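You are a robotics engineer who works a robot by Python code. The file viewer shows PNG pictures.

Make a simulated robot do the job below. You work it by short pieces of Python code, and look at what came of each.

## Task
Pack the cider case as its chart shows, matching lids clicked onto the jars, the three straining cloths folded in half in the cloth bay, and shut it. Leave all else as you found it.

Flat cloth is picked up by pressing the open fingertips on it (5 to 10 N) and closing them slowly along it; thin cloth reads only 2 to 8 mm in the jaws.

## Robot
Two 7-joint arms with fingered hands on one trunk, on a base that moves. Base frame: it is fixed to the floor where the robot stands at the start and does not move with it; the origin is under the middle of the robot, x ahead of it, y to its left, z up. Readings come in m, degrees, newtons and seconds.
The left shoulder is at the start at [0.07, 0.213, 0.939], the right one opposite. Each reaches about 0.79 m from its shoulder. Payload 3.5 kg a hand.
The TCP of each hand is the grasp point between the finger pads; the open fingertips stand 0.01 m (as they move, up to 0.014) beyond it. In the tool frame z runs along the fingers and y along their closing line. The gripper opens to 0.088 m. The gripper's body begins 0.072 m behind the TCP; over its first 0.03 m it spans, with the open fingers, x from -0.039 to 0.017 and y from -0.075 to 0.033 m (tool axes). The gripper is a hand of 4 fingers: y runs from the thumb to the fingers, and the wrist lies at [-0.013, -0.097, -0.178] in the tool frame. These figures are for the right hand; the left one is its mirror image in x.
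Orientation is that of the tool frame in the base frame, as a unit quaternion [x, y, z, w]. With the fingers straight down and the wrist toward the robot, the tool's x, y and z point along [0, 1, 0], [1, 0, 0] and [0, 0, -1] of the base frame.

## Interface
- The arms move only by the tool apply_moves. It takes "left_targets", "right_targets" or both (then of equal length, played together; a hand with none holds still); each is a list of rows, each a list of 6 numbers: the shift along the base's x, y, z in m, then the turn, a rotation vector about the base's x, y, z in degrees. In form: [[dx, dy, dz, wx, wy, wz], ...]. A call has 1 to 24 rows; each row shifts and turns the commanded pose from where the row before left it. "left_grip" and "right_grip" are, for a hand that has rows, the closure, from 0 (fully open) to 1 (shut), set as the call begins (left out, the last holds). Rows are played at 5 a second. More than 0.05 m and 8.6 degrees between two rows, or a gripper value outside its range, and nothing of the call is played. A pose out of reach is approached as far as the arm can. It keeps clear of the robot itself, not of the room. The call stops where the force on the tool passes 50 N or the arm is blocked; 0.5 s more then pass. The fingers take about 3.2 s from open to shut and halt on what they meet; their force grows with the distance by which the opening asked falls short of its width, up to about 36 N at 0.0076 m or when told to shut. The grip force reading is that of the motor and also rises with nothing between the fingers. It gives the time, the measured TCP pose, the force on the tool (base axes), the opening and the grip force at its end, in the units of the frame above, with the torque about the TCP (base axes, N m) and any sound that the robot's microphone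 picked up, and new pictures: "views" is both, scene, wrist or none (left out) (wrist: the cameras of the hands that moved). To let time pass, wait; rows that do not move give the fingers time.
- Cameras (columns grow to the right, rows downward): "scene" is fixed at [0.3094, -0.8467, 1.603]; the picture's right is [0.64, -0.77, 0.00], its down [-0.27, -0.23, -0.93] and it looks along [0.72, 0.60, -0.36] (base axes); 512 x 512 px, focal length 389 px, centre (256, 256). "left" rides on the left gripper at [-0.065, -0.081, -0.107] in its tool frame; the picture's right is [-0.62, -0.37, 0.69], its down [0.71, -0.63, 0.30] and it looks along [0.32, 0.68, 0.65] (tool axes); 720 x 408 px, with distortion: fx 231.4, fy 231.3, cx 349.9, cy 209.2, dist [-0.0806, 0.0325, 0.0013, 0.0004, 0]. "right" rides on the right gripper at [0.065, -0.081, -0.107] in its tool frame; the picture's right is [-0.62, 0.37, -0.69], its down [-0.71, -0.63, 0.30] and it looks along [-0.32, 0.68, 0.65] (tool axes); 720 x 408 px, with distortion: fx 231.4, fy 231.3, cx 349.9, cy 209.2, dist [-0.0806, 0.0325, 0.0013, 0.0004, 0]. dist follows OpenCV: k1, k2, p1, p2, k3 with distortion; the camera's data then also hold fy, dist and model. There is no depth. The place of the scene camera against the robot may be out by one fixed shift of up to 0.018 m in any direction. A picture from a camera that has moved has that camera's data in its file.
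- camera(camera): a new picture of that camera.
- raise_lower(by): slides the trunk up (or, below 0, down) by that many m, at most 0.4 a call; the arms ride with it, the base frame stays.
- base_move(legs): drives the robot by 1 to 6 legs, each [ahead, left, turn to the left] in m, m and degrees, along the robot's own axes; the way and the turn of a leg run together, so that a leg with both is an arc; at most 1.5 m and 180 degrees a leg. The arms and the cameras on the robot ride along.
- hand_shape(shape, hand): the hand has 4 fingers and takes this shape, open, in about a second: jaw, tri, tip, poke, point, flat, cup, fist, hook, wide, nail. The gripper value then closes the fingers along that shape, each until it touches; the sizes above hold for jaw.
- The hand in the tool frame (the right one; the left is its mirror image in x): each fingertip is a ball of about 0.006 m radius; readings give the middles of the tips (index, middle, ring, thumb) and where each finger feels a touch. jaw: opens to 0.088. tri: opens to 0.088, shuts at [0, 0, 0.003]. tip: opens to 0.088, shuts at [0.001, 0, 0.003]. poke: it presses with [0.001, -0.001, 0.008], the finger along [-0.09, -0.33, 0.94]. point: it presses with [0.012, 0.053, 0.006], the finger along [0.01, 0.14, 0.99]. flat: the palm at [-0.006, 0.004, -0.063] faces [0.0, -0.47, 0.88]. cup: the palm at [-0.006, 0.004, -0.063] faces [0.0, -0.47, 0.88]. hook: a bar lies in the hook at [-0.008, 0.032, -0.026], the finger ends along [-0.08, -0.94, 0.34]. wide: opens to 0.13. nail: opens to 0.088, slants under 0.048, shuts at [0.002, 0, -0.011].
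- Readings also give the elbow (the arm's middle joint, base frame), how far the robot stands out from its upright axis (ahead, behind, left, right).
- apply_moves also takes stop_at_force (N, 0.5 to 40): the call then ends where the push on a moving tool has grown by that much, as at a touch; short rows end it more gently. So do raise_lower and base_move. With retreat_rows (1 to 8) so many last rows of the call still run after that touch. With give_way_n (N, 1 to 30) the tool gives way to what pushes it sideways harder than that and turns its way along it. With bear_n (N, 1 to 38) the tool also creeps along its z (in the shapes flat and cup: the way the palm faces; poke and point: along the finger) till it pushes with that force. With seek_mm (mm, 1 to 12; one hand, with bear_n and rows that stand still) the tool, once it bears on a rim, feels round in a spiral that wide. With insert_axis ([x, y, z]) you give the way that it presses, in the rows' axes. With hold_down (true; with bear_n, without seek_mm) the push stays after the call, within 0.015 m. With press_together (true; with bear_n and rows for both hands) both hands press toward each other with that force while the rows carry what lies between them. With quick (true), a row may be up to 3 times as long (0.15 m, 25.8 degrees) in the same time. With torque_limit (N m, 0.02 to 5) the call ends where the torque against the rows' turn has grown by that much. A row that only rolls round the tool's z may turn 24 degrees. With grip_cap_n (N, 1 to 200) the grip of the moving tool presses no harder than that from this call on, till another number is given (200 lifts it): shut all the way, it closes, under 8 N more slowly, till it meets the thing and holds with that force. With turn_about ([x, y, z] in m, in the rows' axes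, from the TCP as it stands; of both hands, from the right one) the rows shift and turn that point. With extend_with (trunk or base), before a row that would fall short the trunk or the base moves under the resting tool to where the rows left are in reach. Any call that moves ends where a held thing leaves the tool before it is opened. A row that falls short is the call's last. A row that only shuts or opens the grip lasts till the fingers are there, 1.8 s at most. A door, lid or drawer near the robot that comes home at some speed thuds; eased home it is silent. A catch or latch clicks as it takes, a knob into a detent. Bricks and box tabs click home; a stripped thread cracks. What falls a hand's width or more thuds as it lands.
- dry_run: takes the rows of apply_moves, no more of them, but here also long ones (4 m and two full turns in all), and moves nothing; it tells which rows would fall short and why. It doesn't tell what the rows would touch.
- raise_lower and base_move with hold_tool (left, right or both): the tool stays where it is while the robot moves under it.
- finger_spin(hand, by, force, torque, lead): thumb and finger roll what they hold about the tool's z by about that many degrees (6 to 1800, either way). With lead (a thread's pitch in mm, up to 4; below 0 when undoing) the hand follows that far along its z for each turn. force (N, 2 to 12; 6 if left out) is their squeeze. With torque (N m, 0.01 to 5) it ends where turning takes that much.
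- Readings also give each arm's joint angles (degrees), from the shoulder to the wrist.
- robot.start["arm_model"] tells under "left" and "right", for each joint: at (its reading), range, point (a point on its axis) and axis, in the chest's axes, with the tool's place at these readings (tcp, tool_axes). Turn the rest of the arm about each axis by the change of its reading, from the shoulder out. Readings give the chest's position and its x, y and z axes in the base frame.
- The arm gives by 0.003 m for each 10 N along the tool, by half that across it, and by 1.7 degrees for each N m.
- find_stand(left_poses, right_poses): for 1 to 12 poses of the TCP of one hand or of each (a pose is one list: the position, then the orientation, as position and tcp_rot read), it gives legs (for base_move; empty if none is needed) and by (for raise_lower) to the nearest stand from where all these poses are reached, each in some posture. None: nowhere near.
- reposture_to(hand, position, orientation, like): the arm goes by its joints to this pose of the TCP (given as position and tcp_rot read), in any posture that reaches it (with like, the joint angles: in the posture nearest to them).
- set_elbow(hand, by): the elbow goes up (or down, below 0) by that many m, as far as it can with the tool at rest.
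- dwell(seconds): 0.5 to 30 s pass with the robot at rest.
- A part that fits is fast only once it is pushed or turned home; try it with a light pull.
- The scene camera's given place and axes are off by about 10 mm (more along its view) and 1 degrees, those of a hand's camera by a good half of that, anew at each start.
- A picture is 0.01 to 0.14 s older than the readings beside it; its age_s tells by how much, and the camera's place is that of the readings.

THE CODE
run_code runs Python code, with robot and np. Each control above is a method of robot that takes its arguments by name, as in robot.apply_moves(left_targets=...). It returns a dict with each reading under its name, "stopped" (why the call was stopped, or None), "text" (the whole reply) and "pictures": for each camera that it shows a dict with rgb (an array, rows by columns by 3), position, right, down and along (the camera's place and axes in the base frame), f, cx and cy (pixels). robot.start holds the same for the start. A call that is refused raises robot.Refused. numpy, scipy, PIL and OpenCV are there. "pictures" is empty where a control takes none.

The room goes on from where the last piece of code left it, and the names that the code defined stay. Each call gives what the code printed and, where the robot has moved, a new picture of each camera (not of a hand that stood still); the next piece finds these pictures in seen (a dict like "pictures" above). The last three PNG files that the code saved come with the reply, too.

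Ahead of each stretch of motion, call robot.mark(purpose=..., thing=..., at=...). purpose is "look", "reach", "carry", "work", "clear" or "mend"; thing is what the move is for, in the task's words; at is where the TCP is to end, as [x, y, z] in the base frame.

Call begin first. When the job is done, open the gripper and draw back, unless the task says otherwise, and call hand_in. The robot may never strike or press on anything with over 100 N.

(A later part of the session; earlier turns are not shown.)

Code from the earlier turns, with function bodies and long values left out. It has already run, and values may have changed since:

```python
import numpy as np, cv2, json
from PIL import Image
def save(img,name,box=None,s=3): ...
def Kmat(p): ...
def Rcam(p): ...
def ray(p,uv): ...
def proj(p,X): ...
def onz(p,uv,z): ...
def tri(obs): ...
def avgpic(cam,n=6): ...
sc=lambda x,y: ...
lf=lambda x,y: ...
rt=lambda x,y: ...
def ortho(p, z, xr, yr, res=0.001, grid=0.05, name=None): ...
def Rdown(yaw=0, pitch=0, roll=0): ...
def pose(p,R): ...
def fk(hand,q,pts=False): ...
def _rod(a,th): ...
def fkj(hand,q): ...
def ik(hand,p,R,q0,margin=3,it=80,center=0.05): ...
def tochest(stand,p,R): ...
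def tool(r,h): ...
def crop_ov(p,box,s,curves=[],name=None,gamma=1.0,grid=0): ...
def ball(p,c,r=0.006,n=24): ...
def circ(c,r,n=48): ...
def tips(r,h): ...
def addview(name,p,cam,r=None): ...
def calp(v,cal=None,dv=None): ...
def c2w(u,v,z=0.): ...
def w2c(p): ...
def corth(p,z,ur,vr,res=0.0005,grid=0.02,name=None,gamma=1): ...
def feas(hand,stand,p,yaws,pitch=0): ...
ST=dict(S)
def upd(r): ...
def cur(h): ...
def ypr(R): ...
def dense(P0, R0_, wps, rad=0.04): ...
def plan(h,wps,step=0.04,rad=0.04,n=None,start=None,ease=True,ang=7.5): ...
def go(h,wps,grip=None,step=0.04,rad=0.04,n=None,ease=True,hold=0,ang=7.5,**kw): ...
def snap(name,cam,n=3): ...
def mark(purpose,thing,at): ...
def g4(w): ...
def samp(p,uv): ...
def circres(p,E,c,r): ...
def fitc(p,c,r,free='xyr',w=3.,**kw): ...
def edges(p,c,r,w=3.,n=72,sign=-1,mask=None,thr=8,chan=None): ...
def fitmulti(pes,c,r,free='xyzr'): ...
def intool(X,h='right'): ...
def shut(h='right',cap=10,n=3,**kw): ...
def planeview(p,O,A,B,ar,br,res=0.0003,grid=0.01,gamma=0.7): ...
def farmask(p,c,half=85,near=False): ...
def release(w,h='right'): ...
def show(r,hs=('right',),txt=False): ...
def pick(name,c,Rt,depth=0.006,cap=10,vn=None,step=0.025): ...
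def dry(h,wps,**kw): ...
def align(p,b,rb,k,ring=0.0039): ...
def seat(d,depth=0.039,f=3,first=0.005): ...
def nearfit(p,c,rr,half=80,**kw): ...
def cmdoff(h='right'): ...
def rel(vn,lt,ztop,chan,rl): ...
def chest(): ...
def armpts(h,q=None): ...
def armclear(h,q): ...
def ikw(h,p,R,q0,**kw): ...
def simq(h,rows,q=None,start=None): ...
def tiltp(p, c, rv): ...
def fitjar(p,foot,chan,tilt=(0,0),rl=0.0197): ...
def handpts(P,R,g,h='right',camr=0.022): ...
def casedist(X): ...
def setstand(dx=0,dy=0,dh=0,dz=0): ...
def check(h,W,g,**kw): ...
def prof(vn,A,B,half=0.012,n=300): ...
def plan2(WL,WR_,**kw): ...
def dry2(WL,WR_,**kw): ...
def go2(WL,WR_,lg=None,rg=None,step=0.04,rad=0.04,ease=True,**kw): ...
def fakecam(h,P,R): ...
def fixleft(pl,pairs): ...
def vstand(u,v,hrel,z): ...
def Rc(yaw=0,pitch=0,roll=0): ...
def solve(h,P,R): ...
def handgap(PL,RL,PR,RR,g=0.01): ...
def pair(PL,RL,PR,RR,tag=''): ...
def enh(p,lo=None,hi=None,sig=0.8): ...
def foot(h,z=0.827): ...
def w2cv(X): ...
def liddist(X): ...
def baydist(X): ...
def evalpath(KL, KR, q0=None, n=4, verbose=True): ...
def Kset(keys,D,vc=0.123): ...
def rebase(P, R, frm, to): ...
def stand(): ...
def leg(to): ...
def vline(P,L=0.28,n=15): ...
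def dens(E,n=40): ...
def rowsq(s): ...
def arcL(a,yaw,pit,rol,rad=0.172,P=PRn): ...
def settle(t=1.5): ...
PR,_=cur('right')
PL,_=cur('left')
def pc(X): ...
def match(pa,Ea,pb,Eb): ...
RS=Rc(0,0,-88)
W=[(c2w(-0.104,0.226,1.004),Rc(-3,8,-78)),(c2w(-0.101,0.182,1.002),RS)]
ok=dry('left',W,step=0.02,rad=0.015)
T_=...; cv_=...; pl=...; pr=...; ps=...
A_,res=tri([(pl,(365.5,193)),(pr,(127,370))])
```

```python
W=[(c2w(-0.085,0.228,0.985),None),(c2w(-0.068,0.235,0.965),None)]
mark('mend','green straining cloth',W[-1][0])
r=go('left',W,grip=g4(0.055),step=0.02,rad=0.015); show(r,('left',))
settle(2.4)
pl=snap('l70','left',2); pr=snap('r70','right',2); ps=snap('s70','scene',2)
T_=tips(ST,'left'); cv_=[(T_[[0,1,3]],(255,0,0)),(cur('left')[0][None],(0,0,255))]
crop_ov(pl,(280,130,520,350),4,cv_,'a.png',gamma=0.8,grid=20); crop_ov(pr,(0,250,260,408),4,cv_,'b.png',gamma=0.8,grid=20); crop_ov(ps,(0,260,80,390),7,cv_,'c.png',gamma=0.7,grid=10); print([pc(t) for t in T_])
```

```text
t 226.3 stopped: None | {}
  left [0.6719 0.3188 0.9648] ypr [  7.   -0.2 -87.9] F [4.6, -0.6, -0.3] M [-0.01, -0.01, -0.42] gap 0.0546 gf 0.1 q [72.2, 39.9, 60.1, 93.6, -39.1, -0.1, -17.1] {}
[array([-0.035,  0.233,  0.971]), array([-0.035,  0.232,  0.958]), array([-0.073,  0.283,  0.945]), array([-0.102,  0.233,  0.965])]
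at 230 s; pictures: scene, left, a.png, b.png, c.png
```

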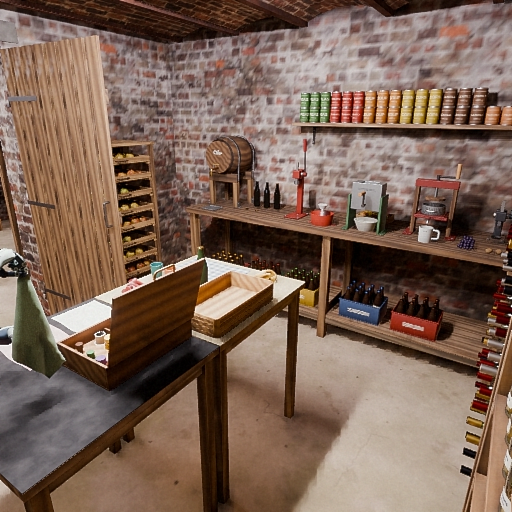

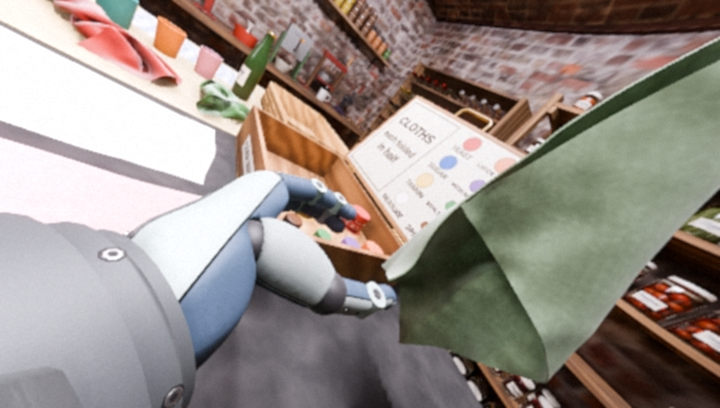

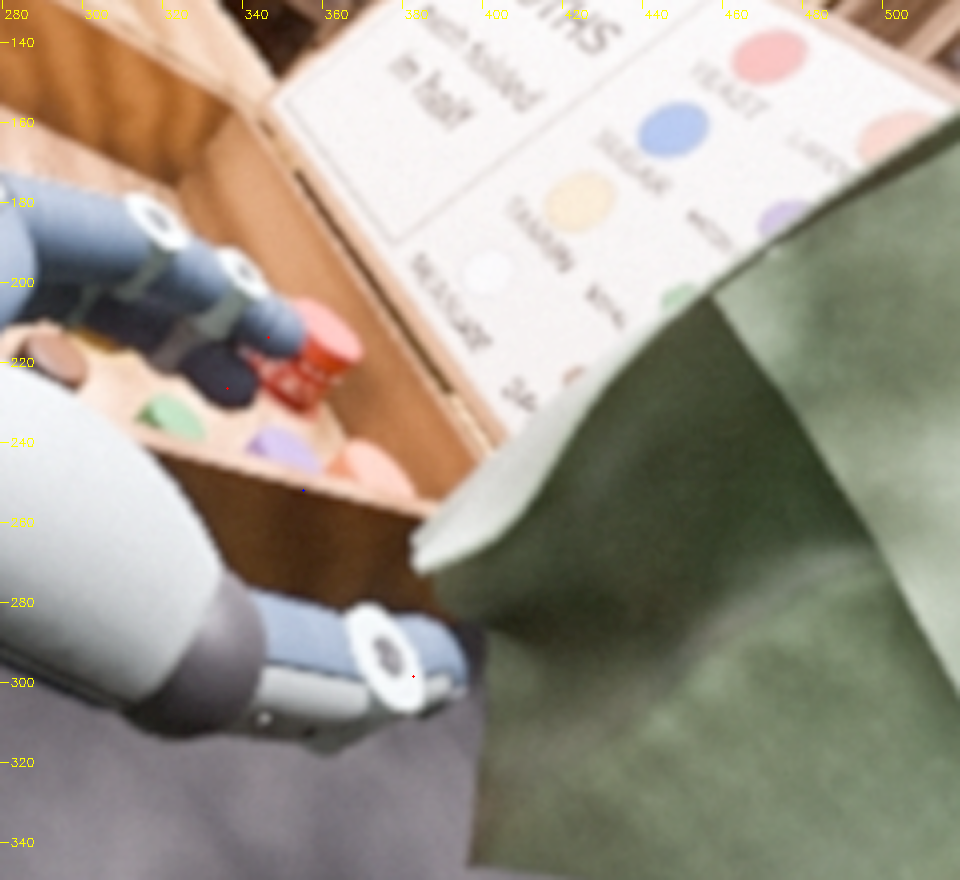

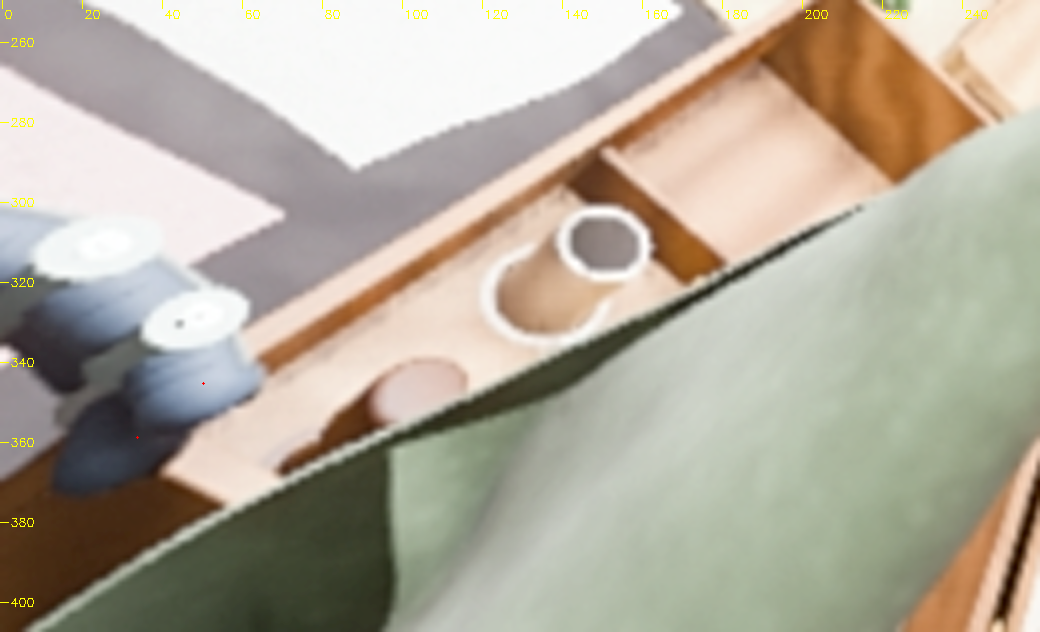

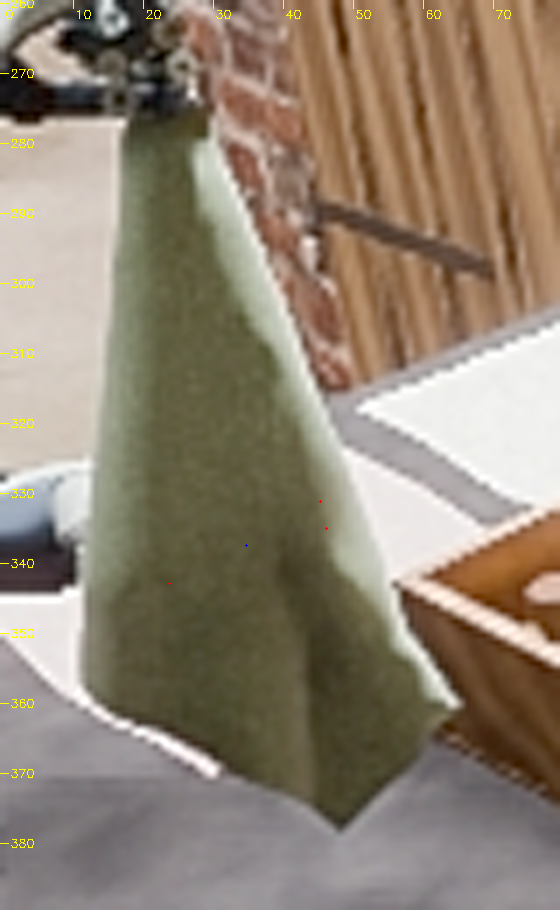

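```python
p68=calp('l68')
for nm,a,b in (('B',(384,272),(344,328)),('A',(457,204),(354,253)),('C',(397,345),(429,348)),('near',(546,381),(498,330))):
    X,res=tri([(pl,a),(p68,b)]); print(nm,pc(X),res,np.linalg.norm(X-PR))
print('long edge'); match(pl,[(440,212),(425,228),(415,245),(405,262),(395,268)],p68,[(356,235),(350,262),(348,275),(351,308),(349,318),(344,328)])
match(pr,[(87,360),(60,373),(40,385),(20,398),(6,407)],pl,[(470,190),(456,202),(440,213),(425,228),(415,245),(405,262),(384,272)])
```

```text
B [-0.085  0.223  0.969] [[-0.0, 0.1], [-0.0, -0.1]] 0.2526640088529099
A [-0.073  0.201  1.028] [[-0.0, -1.3], [0.6, 0.7]] 0.19058232969810066
C [-0.097  0.118  0.883] [[0.2, -1.9], [0.7, 1.6]] 0.3271254514252266
near [-0.169  0.14   0.984] [[-0.0, -0.0], [0.0, 0.0]] 0.23537576954029596
long edge
(440, 212) [349. 267.] [-0.073  0.206  1.017] 0.0001
(425, 228) [349. 283.] [-0.075  0.209  1.004] 0.0
(415, 245) [350. 298.] [-0.08   0.212  0.992] 0.0002
(405, 262) [350. 314.] [-0.087  0.217  0.982] 0.0
(395, 268) [347. 322.] [-0.086  0.22   0.976] 0.0
(87, 360) [450. 206.] [-0.073  0.203  1.024] 0.0001
(60, 373) [432. 220.] [-0.074  0.207  1.01 ] 0.0001
(40, 385) [423. 231.] [-0.075  0.209  1.001] 0.0001
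(20, 398) [418. 240.] [-0.078  0.21   0.995] 0.0001
(6, 407) [414. 247.] [-0.08   0.211  0.991] 0.0001
at 230 s; pictures: none, as the robot has not moved
```

```python
W=[(c2w(-0.080,0.214,0.975),None)]
mark('mend','green straining cloth',W[-1][0])
r=go('left',W,grip=g4(0.03),step=0.015); 
r=shut('left',25,n=1); show(r,('left',))
settle(1.0)
pl=snap('l71','left',2); pr=snap('r71','right',2)
crop_ov(pl,(280,130,520,350),4,[],'a.png',gamma=0.8,grid=20)
```

```text
t 233.1 stopped: None | {}
  left [0.6619 0.2955 0.9756] ypr [  7.   -0.2 -87.9] F [4.7, -0.5, -0.3] M [-0.05, -0.03, -0.43] gap 0.0 gf 24.9 q [73.1, 38.7, 60.1, 97.9, -38.7, 4.7, -19.3] {'left_mean force': [4.57, -0.47, -0.5]}
at 235 s; pictures: scene, left, a.png
```

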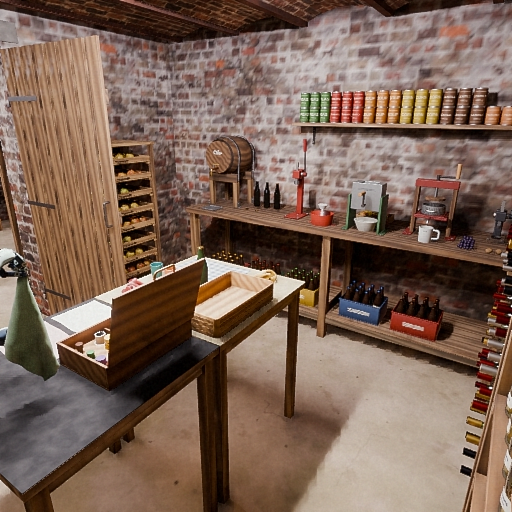

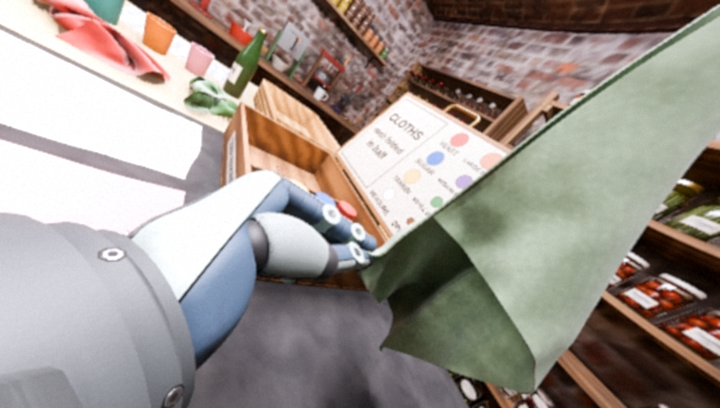

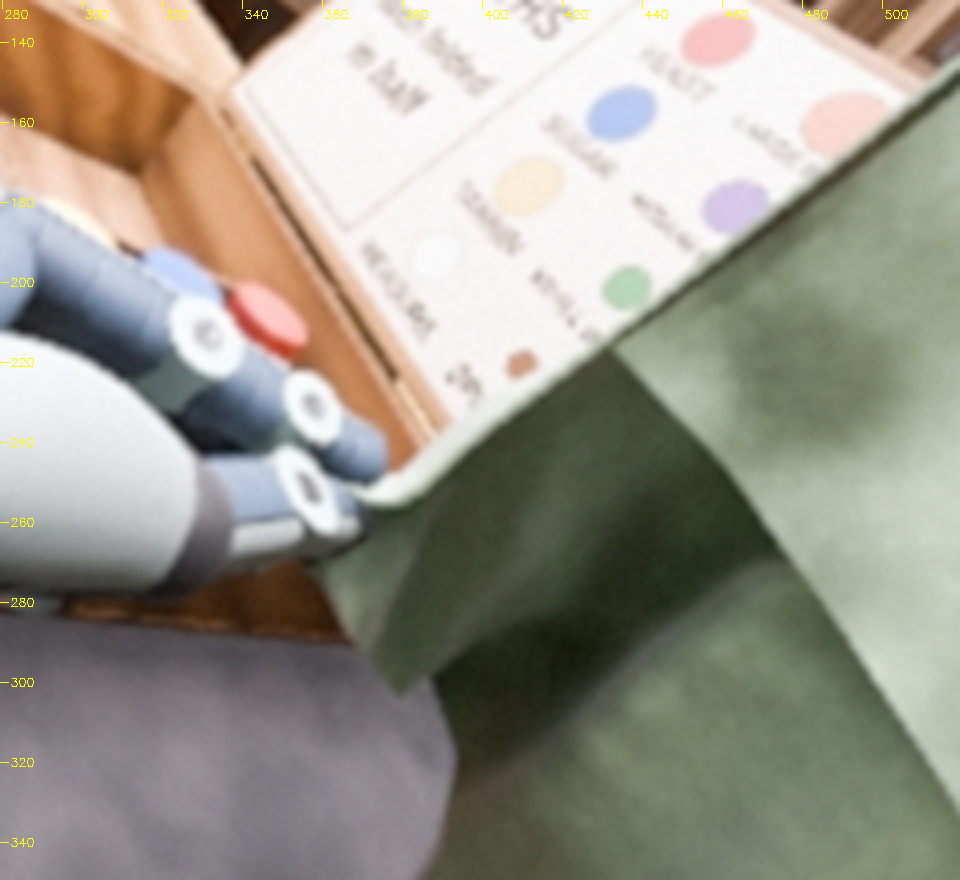

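```python
ST_save=dict(ST); s0=stand(); print(s0,ST['chest position'])
for du,hz,hd in [(0,0,0),(-0.05,0,0),(-0.08,0,0),(-0.12,0,0),(-0.08,0,10)]:
    s1=(s0[0]+du,s0[1],s0[2]+hd); ST.update(ST_save); cl=rebase(*cur('left'),s0,s1); cr=rebase(*cur('right'),s0,s1); vstand(*s1,1.196+hz)
    KL=[cl,(c2w(-0.17,0.27,1.06),Rc(0,15,-45)),(c2w(-0.25,0.17,1.08),Rc(0,0,-15)),(c2w(-0.285,0.04,1.05),Rc(0,-10,-10)),(c2w(-0.285,0.25,0.845),Rc(10,-10,-10))]
    KR=[cr,(c2w(-0.12,0.06,1.14),Rc(15,35)),(c2w(-0.08,0.02,1.09),Rc(30,25)),(c2w(-0.05,0.04,1.05),Rc(45,20)),(c2w(-0.05,0.25,0.845),Rc(50,15))]
    print(du,hd); print(np.round(evalpath(KL,KR),3))
ST.update(ST_save)
```

```text
(np.float64(-0.6057068388471589), np.float64(0.23456659048931455), -1.5) [0.1404, 0.2525, 1.1972]
0 0
0 [73, 39, 60, 97, -39, 5, -19] [148, 24, 58, 134, 62, 46, 10] [0.0, 45.426, 0.382, 0.225, 0.056, 0.0, 9.914, 0.32, 0.23, 0.305, 0.193]
1 [115, 56, 54, 142, 8, 42, -24] [142, 61, 51, 140, 36, 39, -42] [0.0, 2.146, 0.491, 0.332, 0.212, 0.0, 3.961, 0.264, 0.145, 0.252, 0.17]
2 [149, 0, 70, 131, 53, 3, 49] [133, 67, 48, 120, 22, 8, -71] [0.0, 12.587, 0.429, 0.295, 0.278, 0.0, 23.737, 0.177, 0.08, 0.191, 0.128]
3 [138, -22, 80, 99, 63, -11, 42] [123, 56, 48, 104, 14, -10, -80] [0.0, 0.5, 0.359, 0.246, 0.282, 0.0, 39.938, 0.119, 0.066, 0.143, 0.041]
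4 [111, -14, 44, 131, 57, 35, 64] [89, 18, 51, 84, 1, 11, -77] [0.0, 8.972, 0.439, 0.343, 0.23, 0.0, 40.938, 0.195, 0.153, 0.004, 0.059]
[0.001 0.5   0.359 0.225 0.056 0.    3.961 0.119 0.066 0.004 0.041]
-0.05 0
0 [73, 39, 60, 97, -39, 5, -19] [148, 24, 58, 134, 62, 46, 10] [0.0, 45.426, 0.404, 0.244, 0.096, 0.0, 9.914, 0.358, 0.252, 0.326, 0.193]
1 [114, 52, 55, 131, 8, 34, -24] [137, 56, 50, 129, 27, 36, -48] [0.0, 12.764, 0.491, 0.332, 0.212, 0.0, 15.023, 0.264, 0.145, 0.252, 0.17]
2 [139, 5, 70, 123, 58, 6, 36] [129, 58, 46, 108, 16, 4, -70] [0.0, 21.407, 0.429, 0.295, 0.278, 0.0, 35.584, 0.177, 0.08, 0.191, 0.128]
3 [135, -21, 73, 92, 60, -12, 33] [119, 47, 47, 90, 9, -16, -77] [0.0, 1.6, 0.359, 0.246, 0.282, 0.0, 50.891, 0.119, 0.066, 0.143, 0.041]
4 [110, -5, 43, 123, 51, 32, 46] [88, 12, 50, 68, 0, 0, -75] [0.0, 18.137, 0.439, 0.343, 0.23, 0.0, 35.287, 0.202, 0.153, 0.004, 0.059]
[0.    1.6   0.359 0.244 0.096 0.    9.838 0.119 0.066 0.004 0.041]
-0.08 0
0 [73, 39, 60, 97, -39, 5, -19] [148, 24, 58, 134, 62, 46, 10] [0.0, 45.426, 0.419, 0.26, 0.123, 0.0, 9.914, 0.383, 0.269, 0.341, 0.193]
1 [113, 50, 56, 125, 7, 30, -24] [134, 53, 49, 122, 23, 33, -51] [0.0, 19.452, 0.491, 0.332, 0.212, 0.0, 21.886, 0.264, 0.145, 0.252, 0.17]
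2 [135, 6, 69, 117, 59, 6, 28] [127, 53, 46, 101, 13, 1, -69] [0.0, 25.335, 0.429, 0.295, 0.278, 0.0, 43.282, 0.177, 0.08, 0.191, 0.128]
3 [131, -21, 72, 86, 61, -12, 26] [116, 42, 46, 81, 6, -21, -76] [0.0, 2.265, 0.359, 0.246, 0.282, 0.0, 53.819, 0.119, 0.066, 0.143, 0.041]
4 [107, 1, 46, 118, 50, 30, 36] [85, 8, 50, 56, 0, -7, -74] [0.0, 23.907, 0.439, 0.343, 0.23, 0.0, 30.915, 0.202, 0.153, 0.004, 0.059]
[0.    2.265 0.359 0.246 0.123 0.    9.914 0.119 0.066 0.004 0.041]
-0.12 0
0 [73, 39, 60, 97, -39, 5, -19] [148, 24, 58, 134, 62, 46, 10] [0.0, 45.426, 0.442, 0.283, 0.16, 0.0, 9.914, 0.416, 0.295, 0.364, 0.193]
1 [111, 46, 56, 115, 6, 24, -24] [131, 48, 49, 113, 18, 29, -52] [0.0, 28.828, 0.491, 0.332, 0.212, 0.0, 31.478, 0.264, 0.145, 0.252, 0.17]
2 [131, 7, 68, 108, 57, 6, 19] [123, 46, 45, 89, 9, -4, -67] [0.0, 26.579, 0.429, 0.295, 0.278, 0.0, 47.156, 0.177, 0.08, 0.191, 0.128]
3 [126, -21, 70, 77, 62, -12, 18] [111, 35, 46, 66, 2, -28, -73] [0.0, 2.112, 0.359, 0.246, 0.282, 0.0, 57.748, 0.119, 0.066, 0.143, 0.041]
4 [105, 5, 48, 110, 49, 27, 25] [79, -1, 49, 31, -1, -22, -72] [0.0, 28.469, 0.439, 0.343, 0.23, 0.0, 21.745, 0.202, 0.153, 0.004, 0.059]
[0.    2.112 0.359 0.246 0.16  0.    9.914 0.119 0.066 0.004 0.041]
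-0.08 10
0 [73, 39, 60, 97, -39, 5, -19] [148, 24, 58, 134, 62, 46, 10] [0.0, 45.426, 0.499, 0.341, 0.159, 0.0, 9.914, 0.408, 0.336, 0.337, 0.193]
1 [110, 35, 59, 115, 5, 26, -22] [144, 71, 46, 130, 33, 35, -53] [0.0, 28.546, 0.491, 0.332, 0.212, 0.0, 14.009, 0.264, 0.145, 0.252, 0.17]
2 [132, -3, 73, 107, 55, 5, 21] [137, 72, 42, 109, 23, 3, -75] [0.0, 20.403, 0.429, 0.295, 0.278, 0.0, 32.912, 0.177, 0.08, 0.191, 0.128]
3 [125, -22, 79, 82, 66, -11, 14] [125, 60, 42, 91, 13, -17, -81] [0.053, 0.5, 0.37, 0.246, 0.282, 0.0, 45.045, 0.119, 0.066, 0.143, 0.041]
4 [103, -4, 53, 109, 52, 27, 25] [89, 24, 48, 72, -2, 1, -75] [0.0, 18.52, 0.439, 0.343, 0.23, 0.0, 47.379, 0.202, 0.153, 0.004, 0.059]
[0.053 0.5   0.37  0.246 0.159 0.    8.254 0.119 0.066 0.004 0.041]
at 235 s; pictures: none, as the robot has not moved
```

```python
ST_save=dict(ST); s0=stand()
for s1 in [(-0.68,0.10,0),(-0.68,0.05,10),(-0.70,0.02,12)]:
    ST.update(ST_save); cl=rebase(*cur('left'),s0,s1); cr=rebase(*cur('right'),s0,s1); vstand(*s1,1.196)
    KL=[cl,(c2w(-0.13,0.21,1.03),Rc(-5,15,-50)),(c2w(-0.085,0.255,1.06),Rc(-10,20,-15)),(c2w(-0.285,0.255,0.845),Rc(-5,0,-10)),(c2w(-0.265,0.135,0.836),Rc(30,0,0)),(c2w(-0.22,0.17,1.0),Rc(10,10,0)),(c2w(-0.14,0.21,1.08),Rc(-25,25,0))]
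    KR=[cr,(c2w(-0.13,0.01,1.13),Rc(10,35)),(c2w(-0.085,0.02,1.06),Rc(15,20)),(c2w(-0.285,0.02,0.845),Rc(15,0)),(c2w(-0.105,0.135,0.836),Rc(75,0)),(c2w(-0.09,0.08,1.0),Rc(45,10)),(c2w(-0.13,0.05,1.08),Rc(10,25))]
    print(s1,pc(cl[0]),pc(cr[0])); print(np.round(evalpath(KL,KR),3))
ST.update(ST_save)
```

```text
(-0.68, 0.1, 0) [-0.154  0.093  0.976] [-0.172  0.025  1.209]
0 [73, 39, 60, 97, -39, 5, -19] [148, 24, 58, 134, 62, 46, 10] [0.0, 45.426, 0.322, 0.165, 0.116, 0.0, 9.914, 0.331, 0.189, 0.337, 0.193]
1 [107, 56, 50, 109, -7, 3, -36] [136, 30, 53, 125, 44, 45, -13] [0.0, 35.066, 0.417, 0.255, 0.153, 0.0, 18.701, 0.264, 0.119, 0.249, 0.173]
2 [124, 47, 47, 108, 18, 16, -42] [126, 27, 51, 107, 33, 26, -30] [0.0, 36.189, 0.417, 0.284, 0.165, 0.0, 37.187, 0.192, 0.071, 0.166, 0.144]
3 [103, 46, 36, 131, 17, 48, -37] [104, 17, 43, 127, 42, 49, -8] [0.0, 12.696, 0.46, 0.343, 0.238, 0.0, 16.667, 0.344, 0.232, 0.232, 0.11]
4 [96, -10, 54, 103, 83, 24, 58] [92, 1, 39, 55, 4, -28, -79] [0.0, 0.587, 0.351, 0.261, 0.218, 0.0, 23.581, 0.136, 0.087, 0.057, 0.063]
5 [121, 7, 63, 125, 81, 25, 37] [116, 21, 47, 91, 15, -1, -57] [0.0, 2.537, 0.378, 0.261, 0.216, 0.0, 43.751, 0.158, 0.11, 0.115, 0.061]
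6 [119, 51, 64, 123, 32, 29, -53] [130, 19, 54, 118, 48, 37, -6] [0.0, 21.432, 0.411, 0.264, 0.212, 0.0, 26.336, 0.258, 0.128, 0.207, 0.065]
[0.    0.505 0.322 0.165 0.116 0.    9.914 0.136 0.071 0.057 0.027]
(-0.68, 0.05, 10) [-0.161  0.134  0.976] [-0.166  0.064  1.209]
0 [73, 39, 60, 97, -39, 5, -19] [148, 24, 58, 134, 62, 46, 10] [0.0, 45.426, 0.362, 0.203, 0.129, 0.0, 9.914, 0.323, 0.208, 0.334, 0.193]
1 [104, 45, 51, 97, -11, -7, -33] [140, 26, 50, 130, 61, 46, 9] [0.0, 46.952, 0.417, 0.255, 0.153, 0.0, 13.946, 0.264, 0.119, 0.249, 0.173]
2 [122, 36, 45, 97, 9, 6, -43] [129, 30, 48, 113, 41, 31, -20] [0.0, 47.403, 0.417, 0.284, 0.165, 0.0, 31.103, 0.192, 0.071, 0.166, 0.144]
3 [106, 40, 33, 124, 10, 36, -44] [104, 11, 43, 130, 57, 50, 18] [0.0, 20.14, 0.46, 0.343, 0.238, 0.0, 14.214, 0.306, 0.232, 0.232, 0.11]
4 [96, -10, 56, 102, 80, 29, 47] [95, 8, 37, 65, 3, -19, -74] [0.0, 3.908, 0.351, 0.261, 0.218, 0.0, 31.064, 0.136, 0.087, 0.057, 0.063]
5 [118, 10, 65, 121, 75, 30, 21] [121, 26, 43, 98, 16, 6, -51] [0.0, 8.716, 0.378, 0.261, 0.216, 0.0, 45.868, 0.158, 0.11, 0.115, 0.061]
6 [115, 44, 66, 114, 24, 20, -61] [135, 17, 50, 122, 58, 36, 10] [0.0, 30.395, 0.411, 0.264, 0.212, 0.0, 22.412, 0.258, 0.128, 0.207, 0.065]
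[0.    3.618 0.351 0.203 0.129 0.    9.914 0.136 0.071 0.057 0.027]
(-0.7, 0.02, 12) [-0.184  0.122  0.976] [-0.187  0.052  1.209]
0 [73, 39, 60, 97, -39, 5, -19] [148, 24, 58, 134, 62, 46, 10] [0.0, 45.426, 0.371, 0.212, 0.152, 0.0, 9.914, 0.336, 0.216, 0.345, 0.193]
1 [103, 41, 51, 87, -13, -15, -31] [138, 22, 50, 124, 61, 44, 9] [0.0, 57.019, 0.417, 0.255, 0.153, 0.0, 19.727, 0.264, 0.119, 0.249, 0.173]
2 [120, 32, 42, 87, 5, -1, -43] [128, 26, 48, 107, 42, 29, -18] [0.0, 50.488, 0.417, 0.284, 0.165, 0.0, 36.799, 0.192, 0.071, 0.166, 0.144]
3 [108, 38, 30, 117, 7, 28, -45] [104, 10, 44, 125, 56, 46, 17] [0.0, 26.651, 0.46, 0.343, 0.238, 0.0, 19.463, 0.322, 0.232, 0.232, 0.11]
4 [97, -6, 54, 100, 74, 29, 38] [93, 4, 36, 55, 2, -24, -71] [0.0, 10.108, 0.351, 0.261, 0.218, 0.0, 27.358, 0.136, 0.087, 0.057, 0.063]
5 [120, 13, 61, 117, 65, 30, 10] [119, 23, 42, 92, 16, 4, -49] [0.0, 18.588, 0.378, 0.261, 0.216, 0.0, 45.571, 0.158, 0.11, 0.115, 0.061]
6 [118, 41, 58, 106, 17, 13, -63] [132, 14, 51, 115, 58, 35, 9] [0.0, 37.859, 0.411, 0.264, 0.212, 0.0, 26.082, 0.258, 0.128, 0.207, 0.065]
[ 0.    10.108  0.351  0.212  0.143  0.     9.914  0.136  0.071  0.057  0.027]
at 235 s; pictures: none, as the robot has not moved
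```

```python
ST_save=dict(ST); s0=stand()
for s1 in [(-0.68,0.21,24),(-0.66,0.22,28)]:
    ST.update(ST_save); cl=rebase(*cur('left'),s0,s1); cr=rebase(*cur('right'),s0,s1); vstand(*s1,1.196)
    KL=[cl,(c2w(-0.13,0.50,1.03),Rc(10,15,-50)),(c2w(-0.08,0.52,1.07),Rc(5,20,-20)),(c2w(-0.295,0.52,0.845),Rc(5,0,-15)),(c2w(-0.27,0.40,0.836),Rc(50,0,0)),(c2w(-0.25,0.42,1.0),Rc(30,10,0)),(c2w(-0.20,0.45,1.08),Rc(0,25,0))]
    KR=[cr,(c2w(-0.13,0.30,1.13),Rc(25,35)),(c2w(-0.08,0.287,1.07),Rc(25,20)),(c2w(-0.295,0.287,0.845),Rc(25,0)),(c2w(-0.13,0.40,0.836),Rc(85,0)),(c2w(-0.13,0.35,1.0),Rc(60,10)),(c2w(-0.13,0.33,1.08),Rc(30,25))]
    print(s1,pc(cl[0]),pc(cr[0])); print(np.round(evalpath(KL,KR),3))
ST.update(ST_save); print(leg((-0.68,0.21,24)))
```

```text
(-0.68, 0.21, 24) [-0.197  0.417  0.976] [-0.185  0.348  1.209]
0 [73, 39, 60, 97, -39, 5, -19] [148, 24, 58, 134, 62, 46, 10] [0.0, 45.426, 0.603, 0.457, 0.256, 0.0, 9.914, 0.453, 0.415, 0.357, 0.193]
1 [101, 35, 53, 83, -11, -11, -28] [140, 30, 50, 130, 57, 46, 2] [0.0, 58.458, 0.663, 0.52, 0.3, 0.0, 14.355, 0.392, 0.345, 0.254, 0.181]
2 [115, 22, 47, 78, 6, -2, -35] [132, 35, 47, 114, 43, 30, -20] [0.0, 45.34, 0.645, 0.538, 0.317, 0.0, 29.714, 0.342, 0.299, 0.177, 0.144]
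3 [106, 36, 32, 110, 3, 19, -45] [104, 5, 45, 128, 64, 47, 31] [0.0, 33.727, 0.672, 0.574, 0.367, 0.0, 15.848, 0.363, 0.362, 0.241, 0.124]
4 [95, -11, 56, 92, 79, 24, 44] [97, 12, 35, 70, 1, -16, -73] [0.0, 5.057, 0.482, 0.38, 0.259, 0.0, 35.478, 0.314, 0.296, 0.122, 0.032]
5 [118, 2, 66, 114, 80, 25, 29] [125, 31, 38, 106, 14, 7, -53] [0.0, 4.203, 0.545, 0.444, 0.3, 0.0, 38.144, 0.314, 0.299, 0.181, 0.025]
6 [119, 31, 66, 119, 40, 36, -34] [137, 25, 44, 122, 42, 37, -9] [0.0, 24.874, 0.607, 0.504, 0.319, 0.0, 21.814, 0.389, 0.353, 0.222, 0.034]
[0.    3.119 0.482 0.38  0.256 0.    9.914 0.3   0.293 0.122 0.   ]
(-0.66, 0.22, 28) [-0.192  0.461  0.976] [-0.176  0.392  1.209]
0 [73, 39, 60, 97, -39, 5, -19] [148, 24, 58, 134, 62, 46, 10] [0.0, 45.426, 0.633, 0.493, 0.284, 0.0, 9.914, 0.437, 0.432, 0.367, 0.193]
1 [101, 32, 53, 85, -11, -9, -29] [145, 31, 47, 139, 66, 47, 15] [0.0, 54.896, 0.663, 0.52, 0.3, 0.0, 5.469, 0.392, 0.345, 0.254, 0.181]
2 [116, 19, 48, 80, 6, -1, -34] [136, 43, 45, 123, 49, 34, -16] [0.0, 41.8, 0.645, 0.538, 0.317, 0.0, 20.647, 0.326, 0.299, 0.177, 0.144]
3 [106, 32, 33, 112, 3, 21, -45] [103, 0, 41, 135, 73, 49, 51] [0.0, 32.099, 0.672, 0.574, 0.367, 0.0, 9.072, 0.396, 0.362, 0.241, 0.124]
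4 [95, -16, 57, 93, 80, 24, 45] [101, 20, 33, 83, 1, -9, -74] [0.0, 3.648, 0.481, 0.38, 0.259, 0.0, 43.381, 0.294, 0.296, 0.122, 0.032]
5 [118, -3, 69, 115, 82, 25, 31] [130, 38, 35, 115, 15, 12, -53] [0.0, 2.186, 0.545, 0.444, 0.3, 0.0, 28.678, 0.302, 0.299, 0.181, 0.025]
6 [117, 27, 71, 120, 43, 37, -32] [143, 27, 39, 131, 45, 40, -1] [0.0, 23.74, 0.607, 0.504, 0.319, 0.0, 12.929, 0.39, 0.353, 0.222, 0.034]
[0.    1.406 0.481 0.38  0.259 0.    5.469 0.282 0.293 0.122 0.   ]
[-0.0783029972334482, -0.009680370331574538, 25.5]
at 235 s; pictures: none, as the robot has not moved
```

```python
mark('mend','green straining cloth',c2w(-0.08,0.287,1.07))
r=upd(robot.base_move(legs=[leg((-0.68,0.21,24))])); show(r,('left','right')); print(stand())
PL,_=cur('left'); PR,_=cur('right'); print(pc(PL),pc(PR))
ul,vl,zl=w2c(PL); ur,vr,zr=w2c(PR)
WL=[(c2w(-0.155,0.485,1.02),Rc(15,12,-55)),(c2w(-0.09,0.521,1.075),Rc(5,20,-20))]; WR=[(c2w(-0.145,0.305,1.155),Rc(28,35)),(c2w(-0.09,0.286,1.075),Rc(25,20))]
a,b=plan2(WL,WR,step=0.025); d=[np.linalg.norm(PL+np.array(a)[:i+1,:3].sum(0)-PR-np.array(b)[:i+1,:3].sum(0)) for i in range(len(a))]; print(np.round(d,3))
if max(d)<0.246 and dry2(WL,WR,step=0.025):
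    r=go2(WL,WR,step=0.025); show(r,('left','right'))
    settle(1.5)
    pl=snap('l72','left',2); pr=snap('r72','right',2); ps=snap('s72','scene',2); crop_ov(ps,(0,240,140,400),5,[],'a.png',gamma=0.7)
```

```text
t 236.8 stopped: None | {}
  left [0.5201 0.4833 0.9759] ypr [ 32.5  -0.1 -88. ] F [4.4, 1.4, -0.1] M [-0.01, -0.01, -0.42] gap 0.0 gf 25.0 q [73.2, 38.7, 60.1, 97.9, -38.7, 4.7, -19.3] {}
  right [0.5401 0.4164 1.2096] ypr [40.3 44.8 -0.1] F [0.2, -0.1, -0.3] M [-0.01, 0.03, 0.02] gap 0.0 gf 24.7 q [149.8, 23.1, 57.8, 135.7, 63.7, 45.9, 13.4] {}
(np.float64(-0.6834540861387017), np.float64(0.20972699430524422), 24.799999999999997)
[-0.198  0.417  0.976] [-0.186  0.348  1.21 ]
[0.237 0.227 0.221 0.219 0.219 0.218 0.217 0.218 0.223 0.23  0.235]
t 239.8 stopped: None | {}
  left [0.6159 0.5999 1.0754] ypr [ 11.8  20.  -19.8] F [0.9, -0.4, 0.1] M [-0.02, 0.09, -0.04] gap 0.0 gf 24.9 q [117.6, 23.7, 46.7, 81.5, 6.5, -1.0, -34.8] {}
  right [0.6432 0.3657 1.0747] ypr [32.  20.2  0.1] F [-0.1, 0.5, 0.2] M [0.03, 0.03, 0.03] gap 0.0 gf 25.1 q [134.0, 36.7, 47.5, 118.5, 46.7, 31.5, -17.0] {}
at 242 s; pictures: scene, right, left, a.png
```

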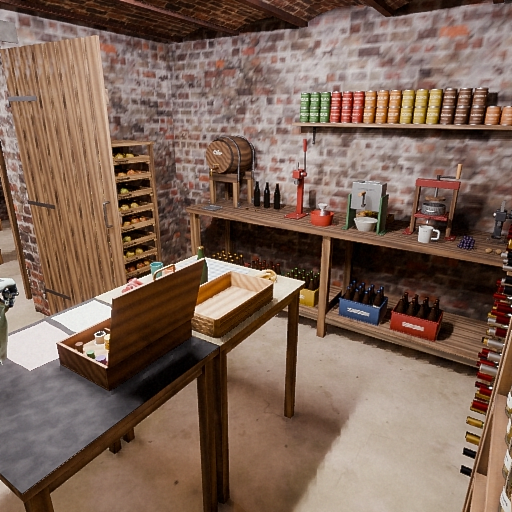

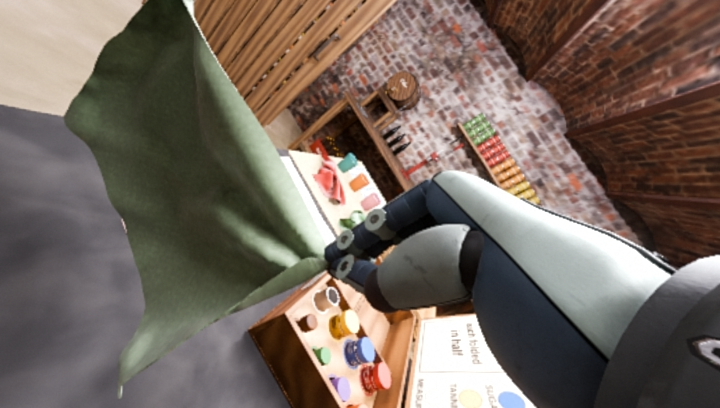

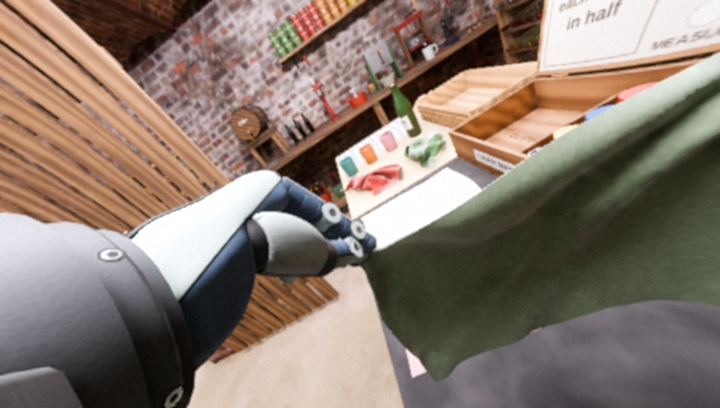

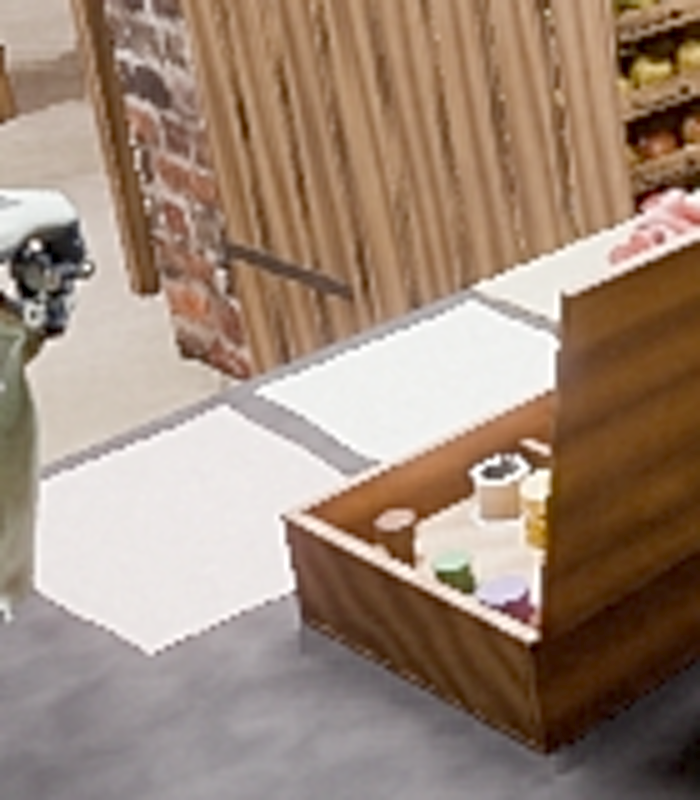

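```python
pl=snap('l72','left',3); pr=snap('r72','right',3)
crop_ov(pr,(50,0,370,408),2.8,[],'a.png',gamma=0.6,grid=20); crop_ov(pl,(340,40,720,408),2.6,[],'b.png',gamma=0.55,grid=20)
PL,_=cur('left'); PR,_=cur('right')
for uv in [(120,396),(121,355),(143,320),(65,118),(150,0)]:
    o,v=ray(pr,uv); print(uv,[(pc(o+v*t).tolist(),round(float(np.linalg.norm(o+v*t-PR)),3)) for t in (0.2,0.25,0.3,0.35)])
print(tri([(pr,(65,118)),(pl,(437,380))])[0].round(3),pc(tri([(pr,(65,118)),(pl,(437,380))])[0]))
```

```text
(120, 396) [([-0.165, 0.284, 0.955], 0.141), ([-0.152, 0.281, 0.907], 0.179), ([-0.139, 0.277, 0.858], 0.222), ([-0.127, 0.274, 0.81], 0.267)]
(121, 355) [([-0.159, 0.303, 0.956], 0.138), ([-0.145, 0.304, 0.908], 0.176), ([-0.131, 0.306, 0.86], 0.219), ([-0.117, 0.307, 0.812], 0.265)]
(143, 320) [([-0.147, 0.315, 0.961], 0.13), ([-0.129, 0.319, 0.914], 0.169), ([-0.112, 0.324, 0.868], 0.212), ([-0.095, 0.328, 0.821], 0.257)]
(65, 118) [([-0.155, 0.427, 1.008], 0.169), ([-0.14, 0.459, 0.973], 0.207), ([-0.124, 0.492, 0.938], 0.25), ([-0.109, 0.524, 0.903], 0.295)]
(150, 0) [([-0.128, 0.461, 1.073], 0.18), ([-0.106, 0.502, 1.055], 0.218), ([-0.084, 0.543, 1.036], 0.261), ([-0.062, 0.584, 1.017], 0.305)]
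[0.603 0.618 0.885] [-0.1    0.54   0.885]
at 246 s; pictures: a.png, b.png
```

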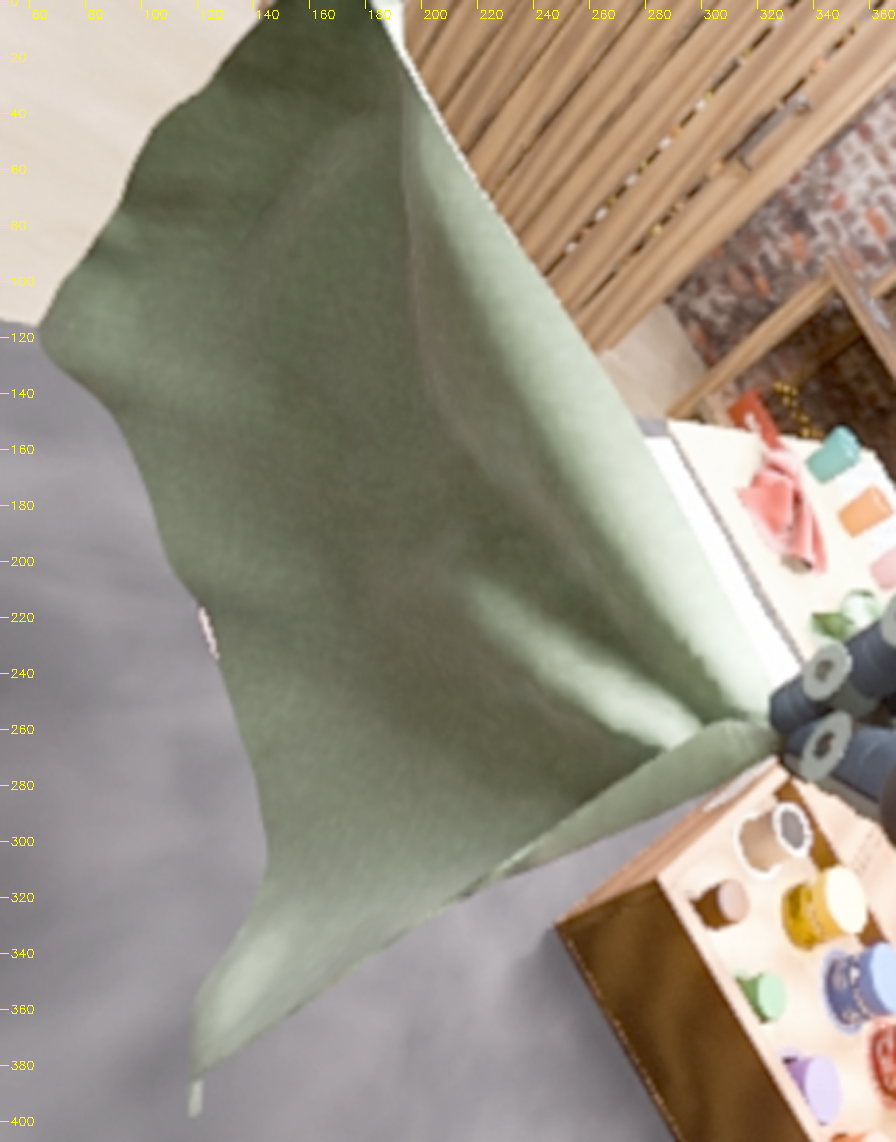

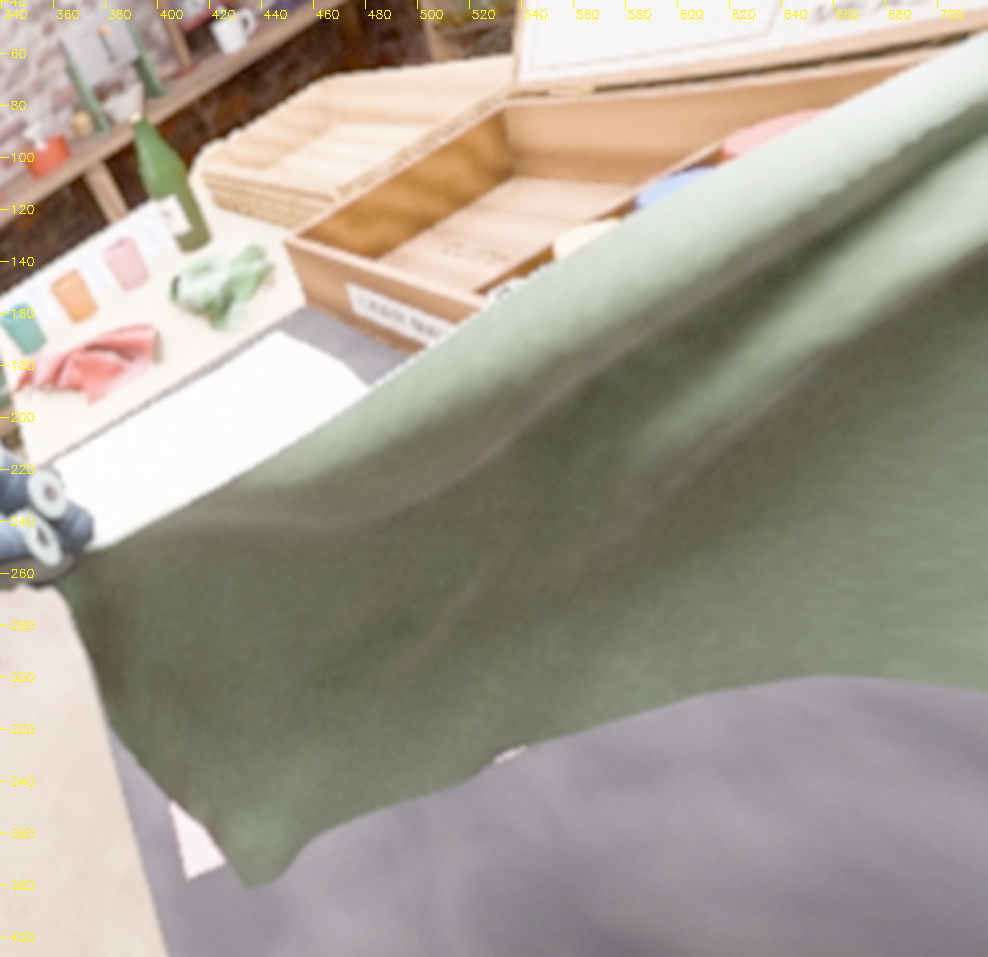

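```python
def two(u,z,vl=0.527,vr=0.283): return c2w(u,vl,z),c2w(u,vr,z)
K=[two(-0.072,1.035),two(-0.20,0.915),two(-0.295,0.846)]
WL=[(K[0][0],Rc(5,20,-20)),(K[1][0],Rc(5,8,-17)),(K[2][0],Rc(5,0,-15))]; WR=[(K[0][1],Rc(22,20)),(K[1][1],Rc(18,8)),(K[2][1],Rc(15,0))]
if dry2(WL,WR,step=0.022,rad=0.025):
    mark('mend','green straining cloth',K[2][1])
    r=go2(WL,WR,step=0.022,rad=0.025); show(r,('left','right'))
    settle(0.5)
    pl=snap('l73','left',2); pr=snap('r73','right',2); ps=snap('s73','scene',2)
    a=corth(pl,0.828,(-0.33,0.0),(0.22,0.62),0.0006,0.02,gamma=1.3); b=corth(pr,0.828,(-0.33,0.0),(0.22,0.62),0.0006,0.02,gamma=1.3)
    Image.fromarray(np.hstack([np.array(a),np.array(b)])).save('a.png')
```

```text
t 252.4 stopped: None | {}
  left [0.4105 0.5806 0.8454] ypr [ 12.2  -0.  -15.4] F [2.0, -3.2, -0.5] M [0.0, 0.11, -0.04] gap 0.0 gf 25.2 q [105.8, 37.7, 32.6, 110.3, 4.0, 18.6, -46.6] {}
  right [0.4404 0.3396 0.8457] ypr [21.8 -0.1 -0.3] F [-0.2, 2.9, 0.4] M [0.1, 0.05, 0.03] gap 0.0 gf 24.6 q [106.2, -5.3, 41.8, 127.8, 69.4, 39.4, 53.2] {}
at 252 s; pictures: scene, right, left, a.png
```

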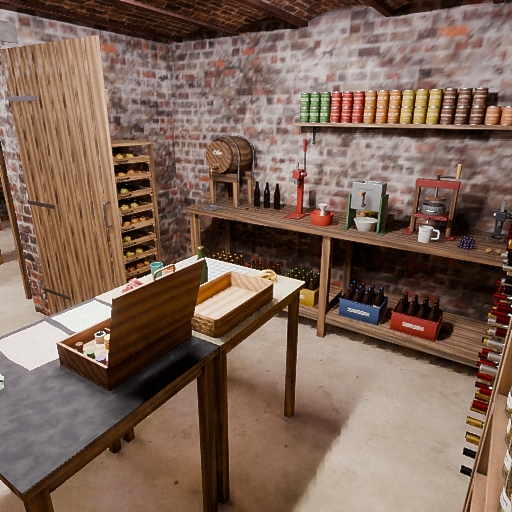

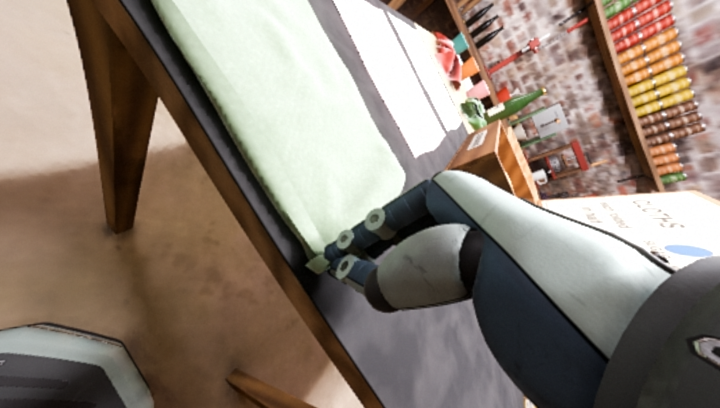

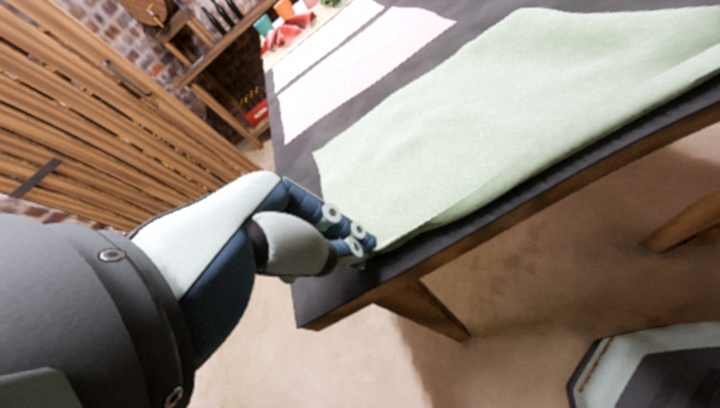

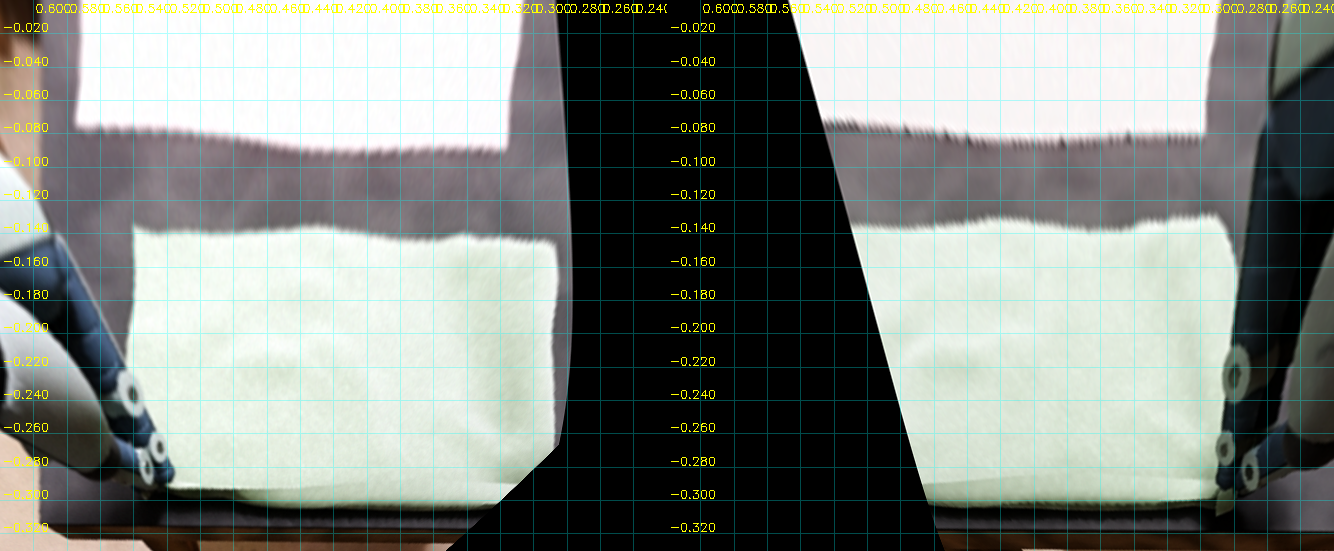

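```python
K=[two(-0.20,0.99,0.525,0.285),two(-0.09,1.06,0.525,0.285),two(-0.03,1.03,0.525,0.285)]
WL=[(K[0][0],Rc(5,12,-17)),(K[1][0],Rc(5,25,-20)),(K[2][0],Rc(5,28,-20))]; WR=[(K[0][1],Rc(15,12)),(K[1][1],Rc(10,25)),(K[2][1],Rc(5,28))]
if dry2(WL,WR,step=0.03,rad=0.05):
    mark('mend','green straining cloth',K[2][1])
    r=go2(WL,WR,step=0.03,rad=0.05); show(r,('left','right'))
    settle(1.5)
    pl=snap('l74','left',2); pr=snap('r74','right',2); ps=snap('s74','scene',2); crop_ov(ps,(0,260,100,400),6,[],'a.png',gamma=0.8,grid=10)
```

```text
t 256.3 stopped: None | {}
  left [0.6746 0.6114 1.0296] ypr [ 11.6  27.7 -19.5] F [0.8, -1.1, -0.1] M [-0.04, 0.08, -0.05] gap 0.0 gf 25.3 q [103.3, 16.6, 47.7, 63.7, -4.3, 0.5, -40.8] {}
  right [0.703  0.3717 1.0296] ypr [12.3 27.8  0.2] F [-0.8, 1.2, 0.2] M [0.04, 0.0, 0.05] gap 0.0 gf 24.6 q [125.0, 15.9, 38.0, 104.2, 57.0, 40.2, 14.1] {}
at 258 s; pictures: scene, right, left, a.png
```

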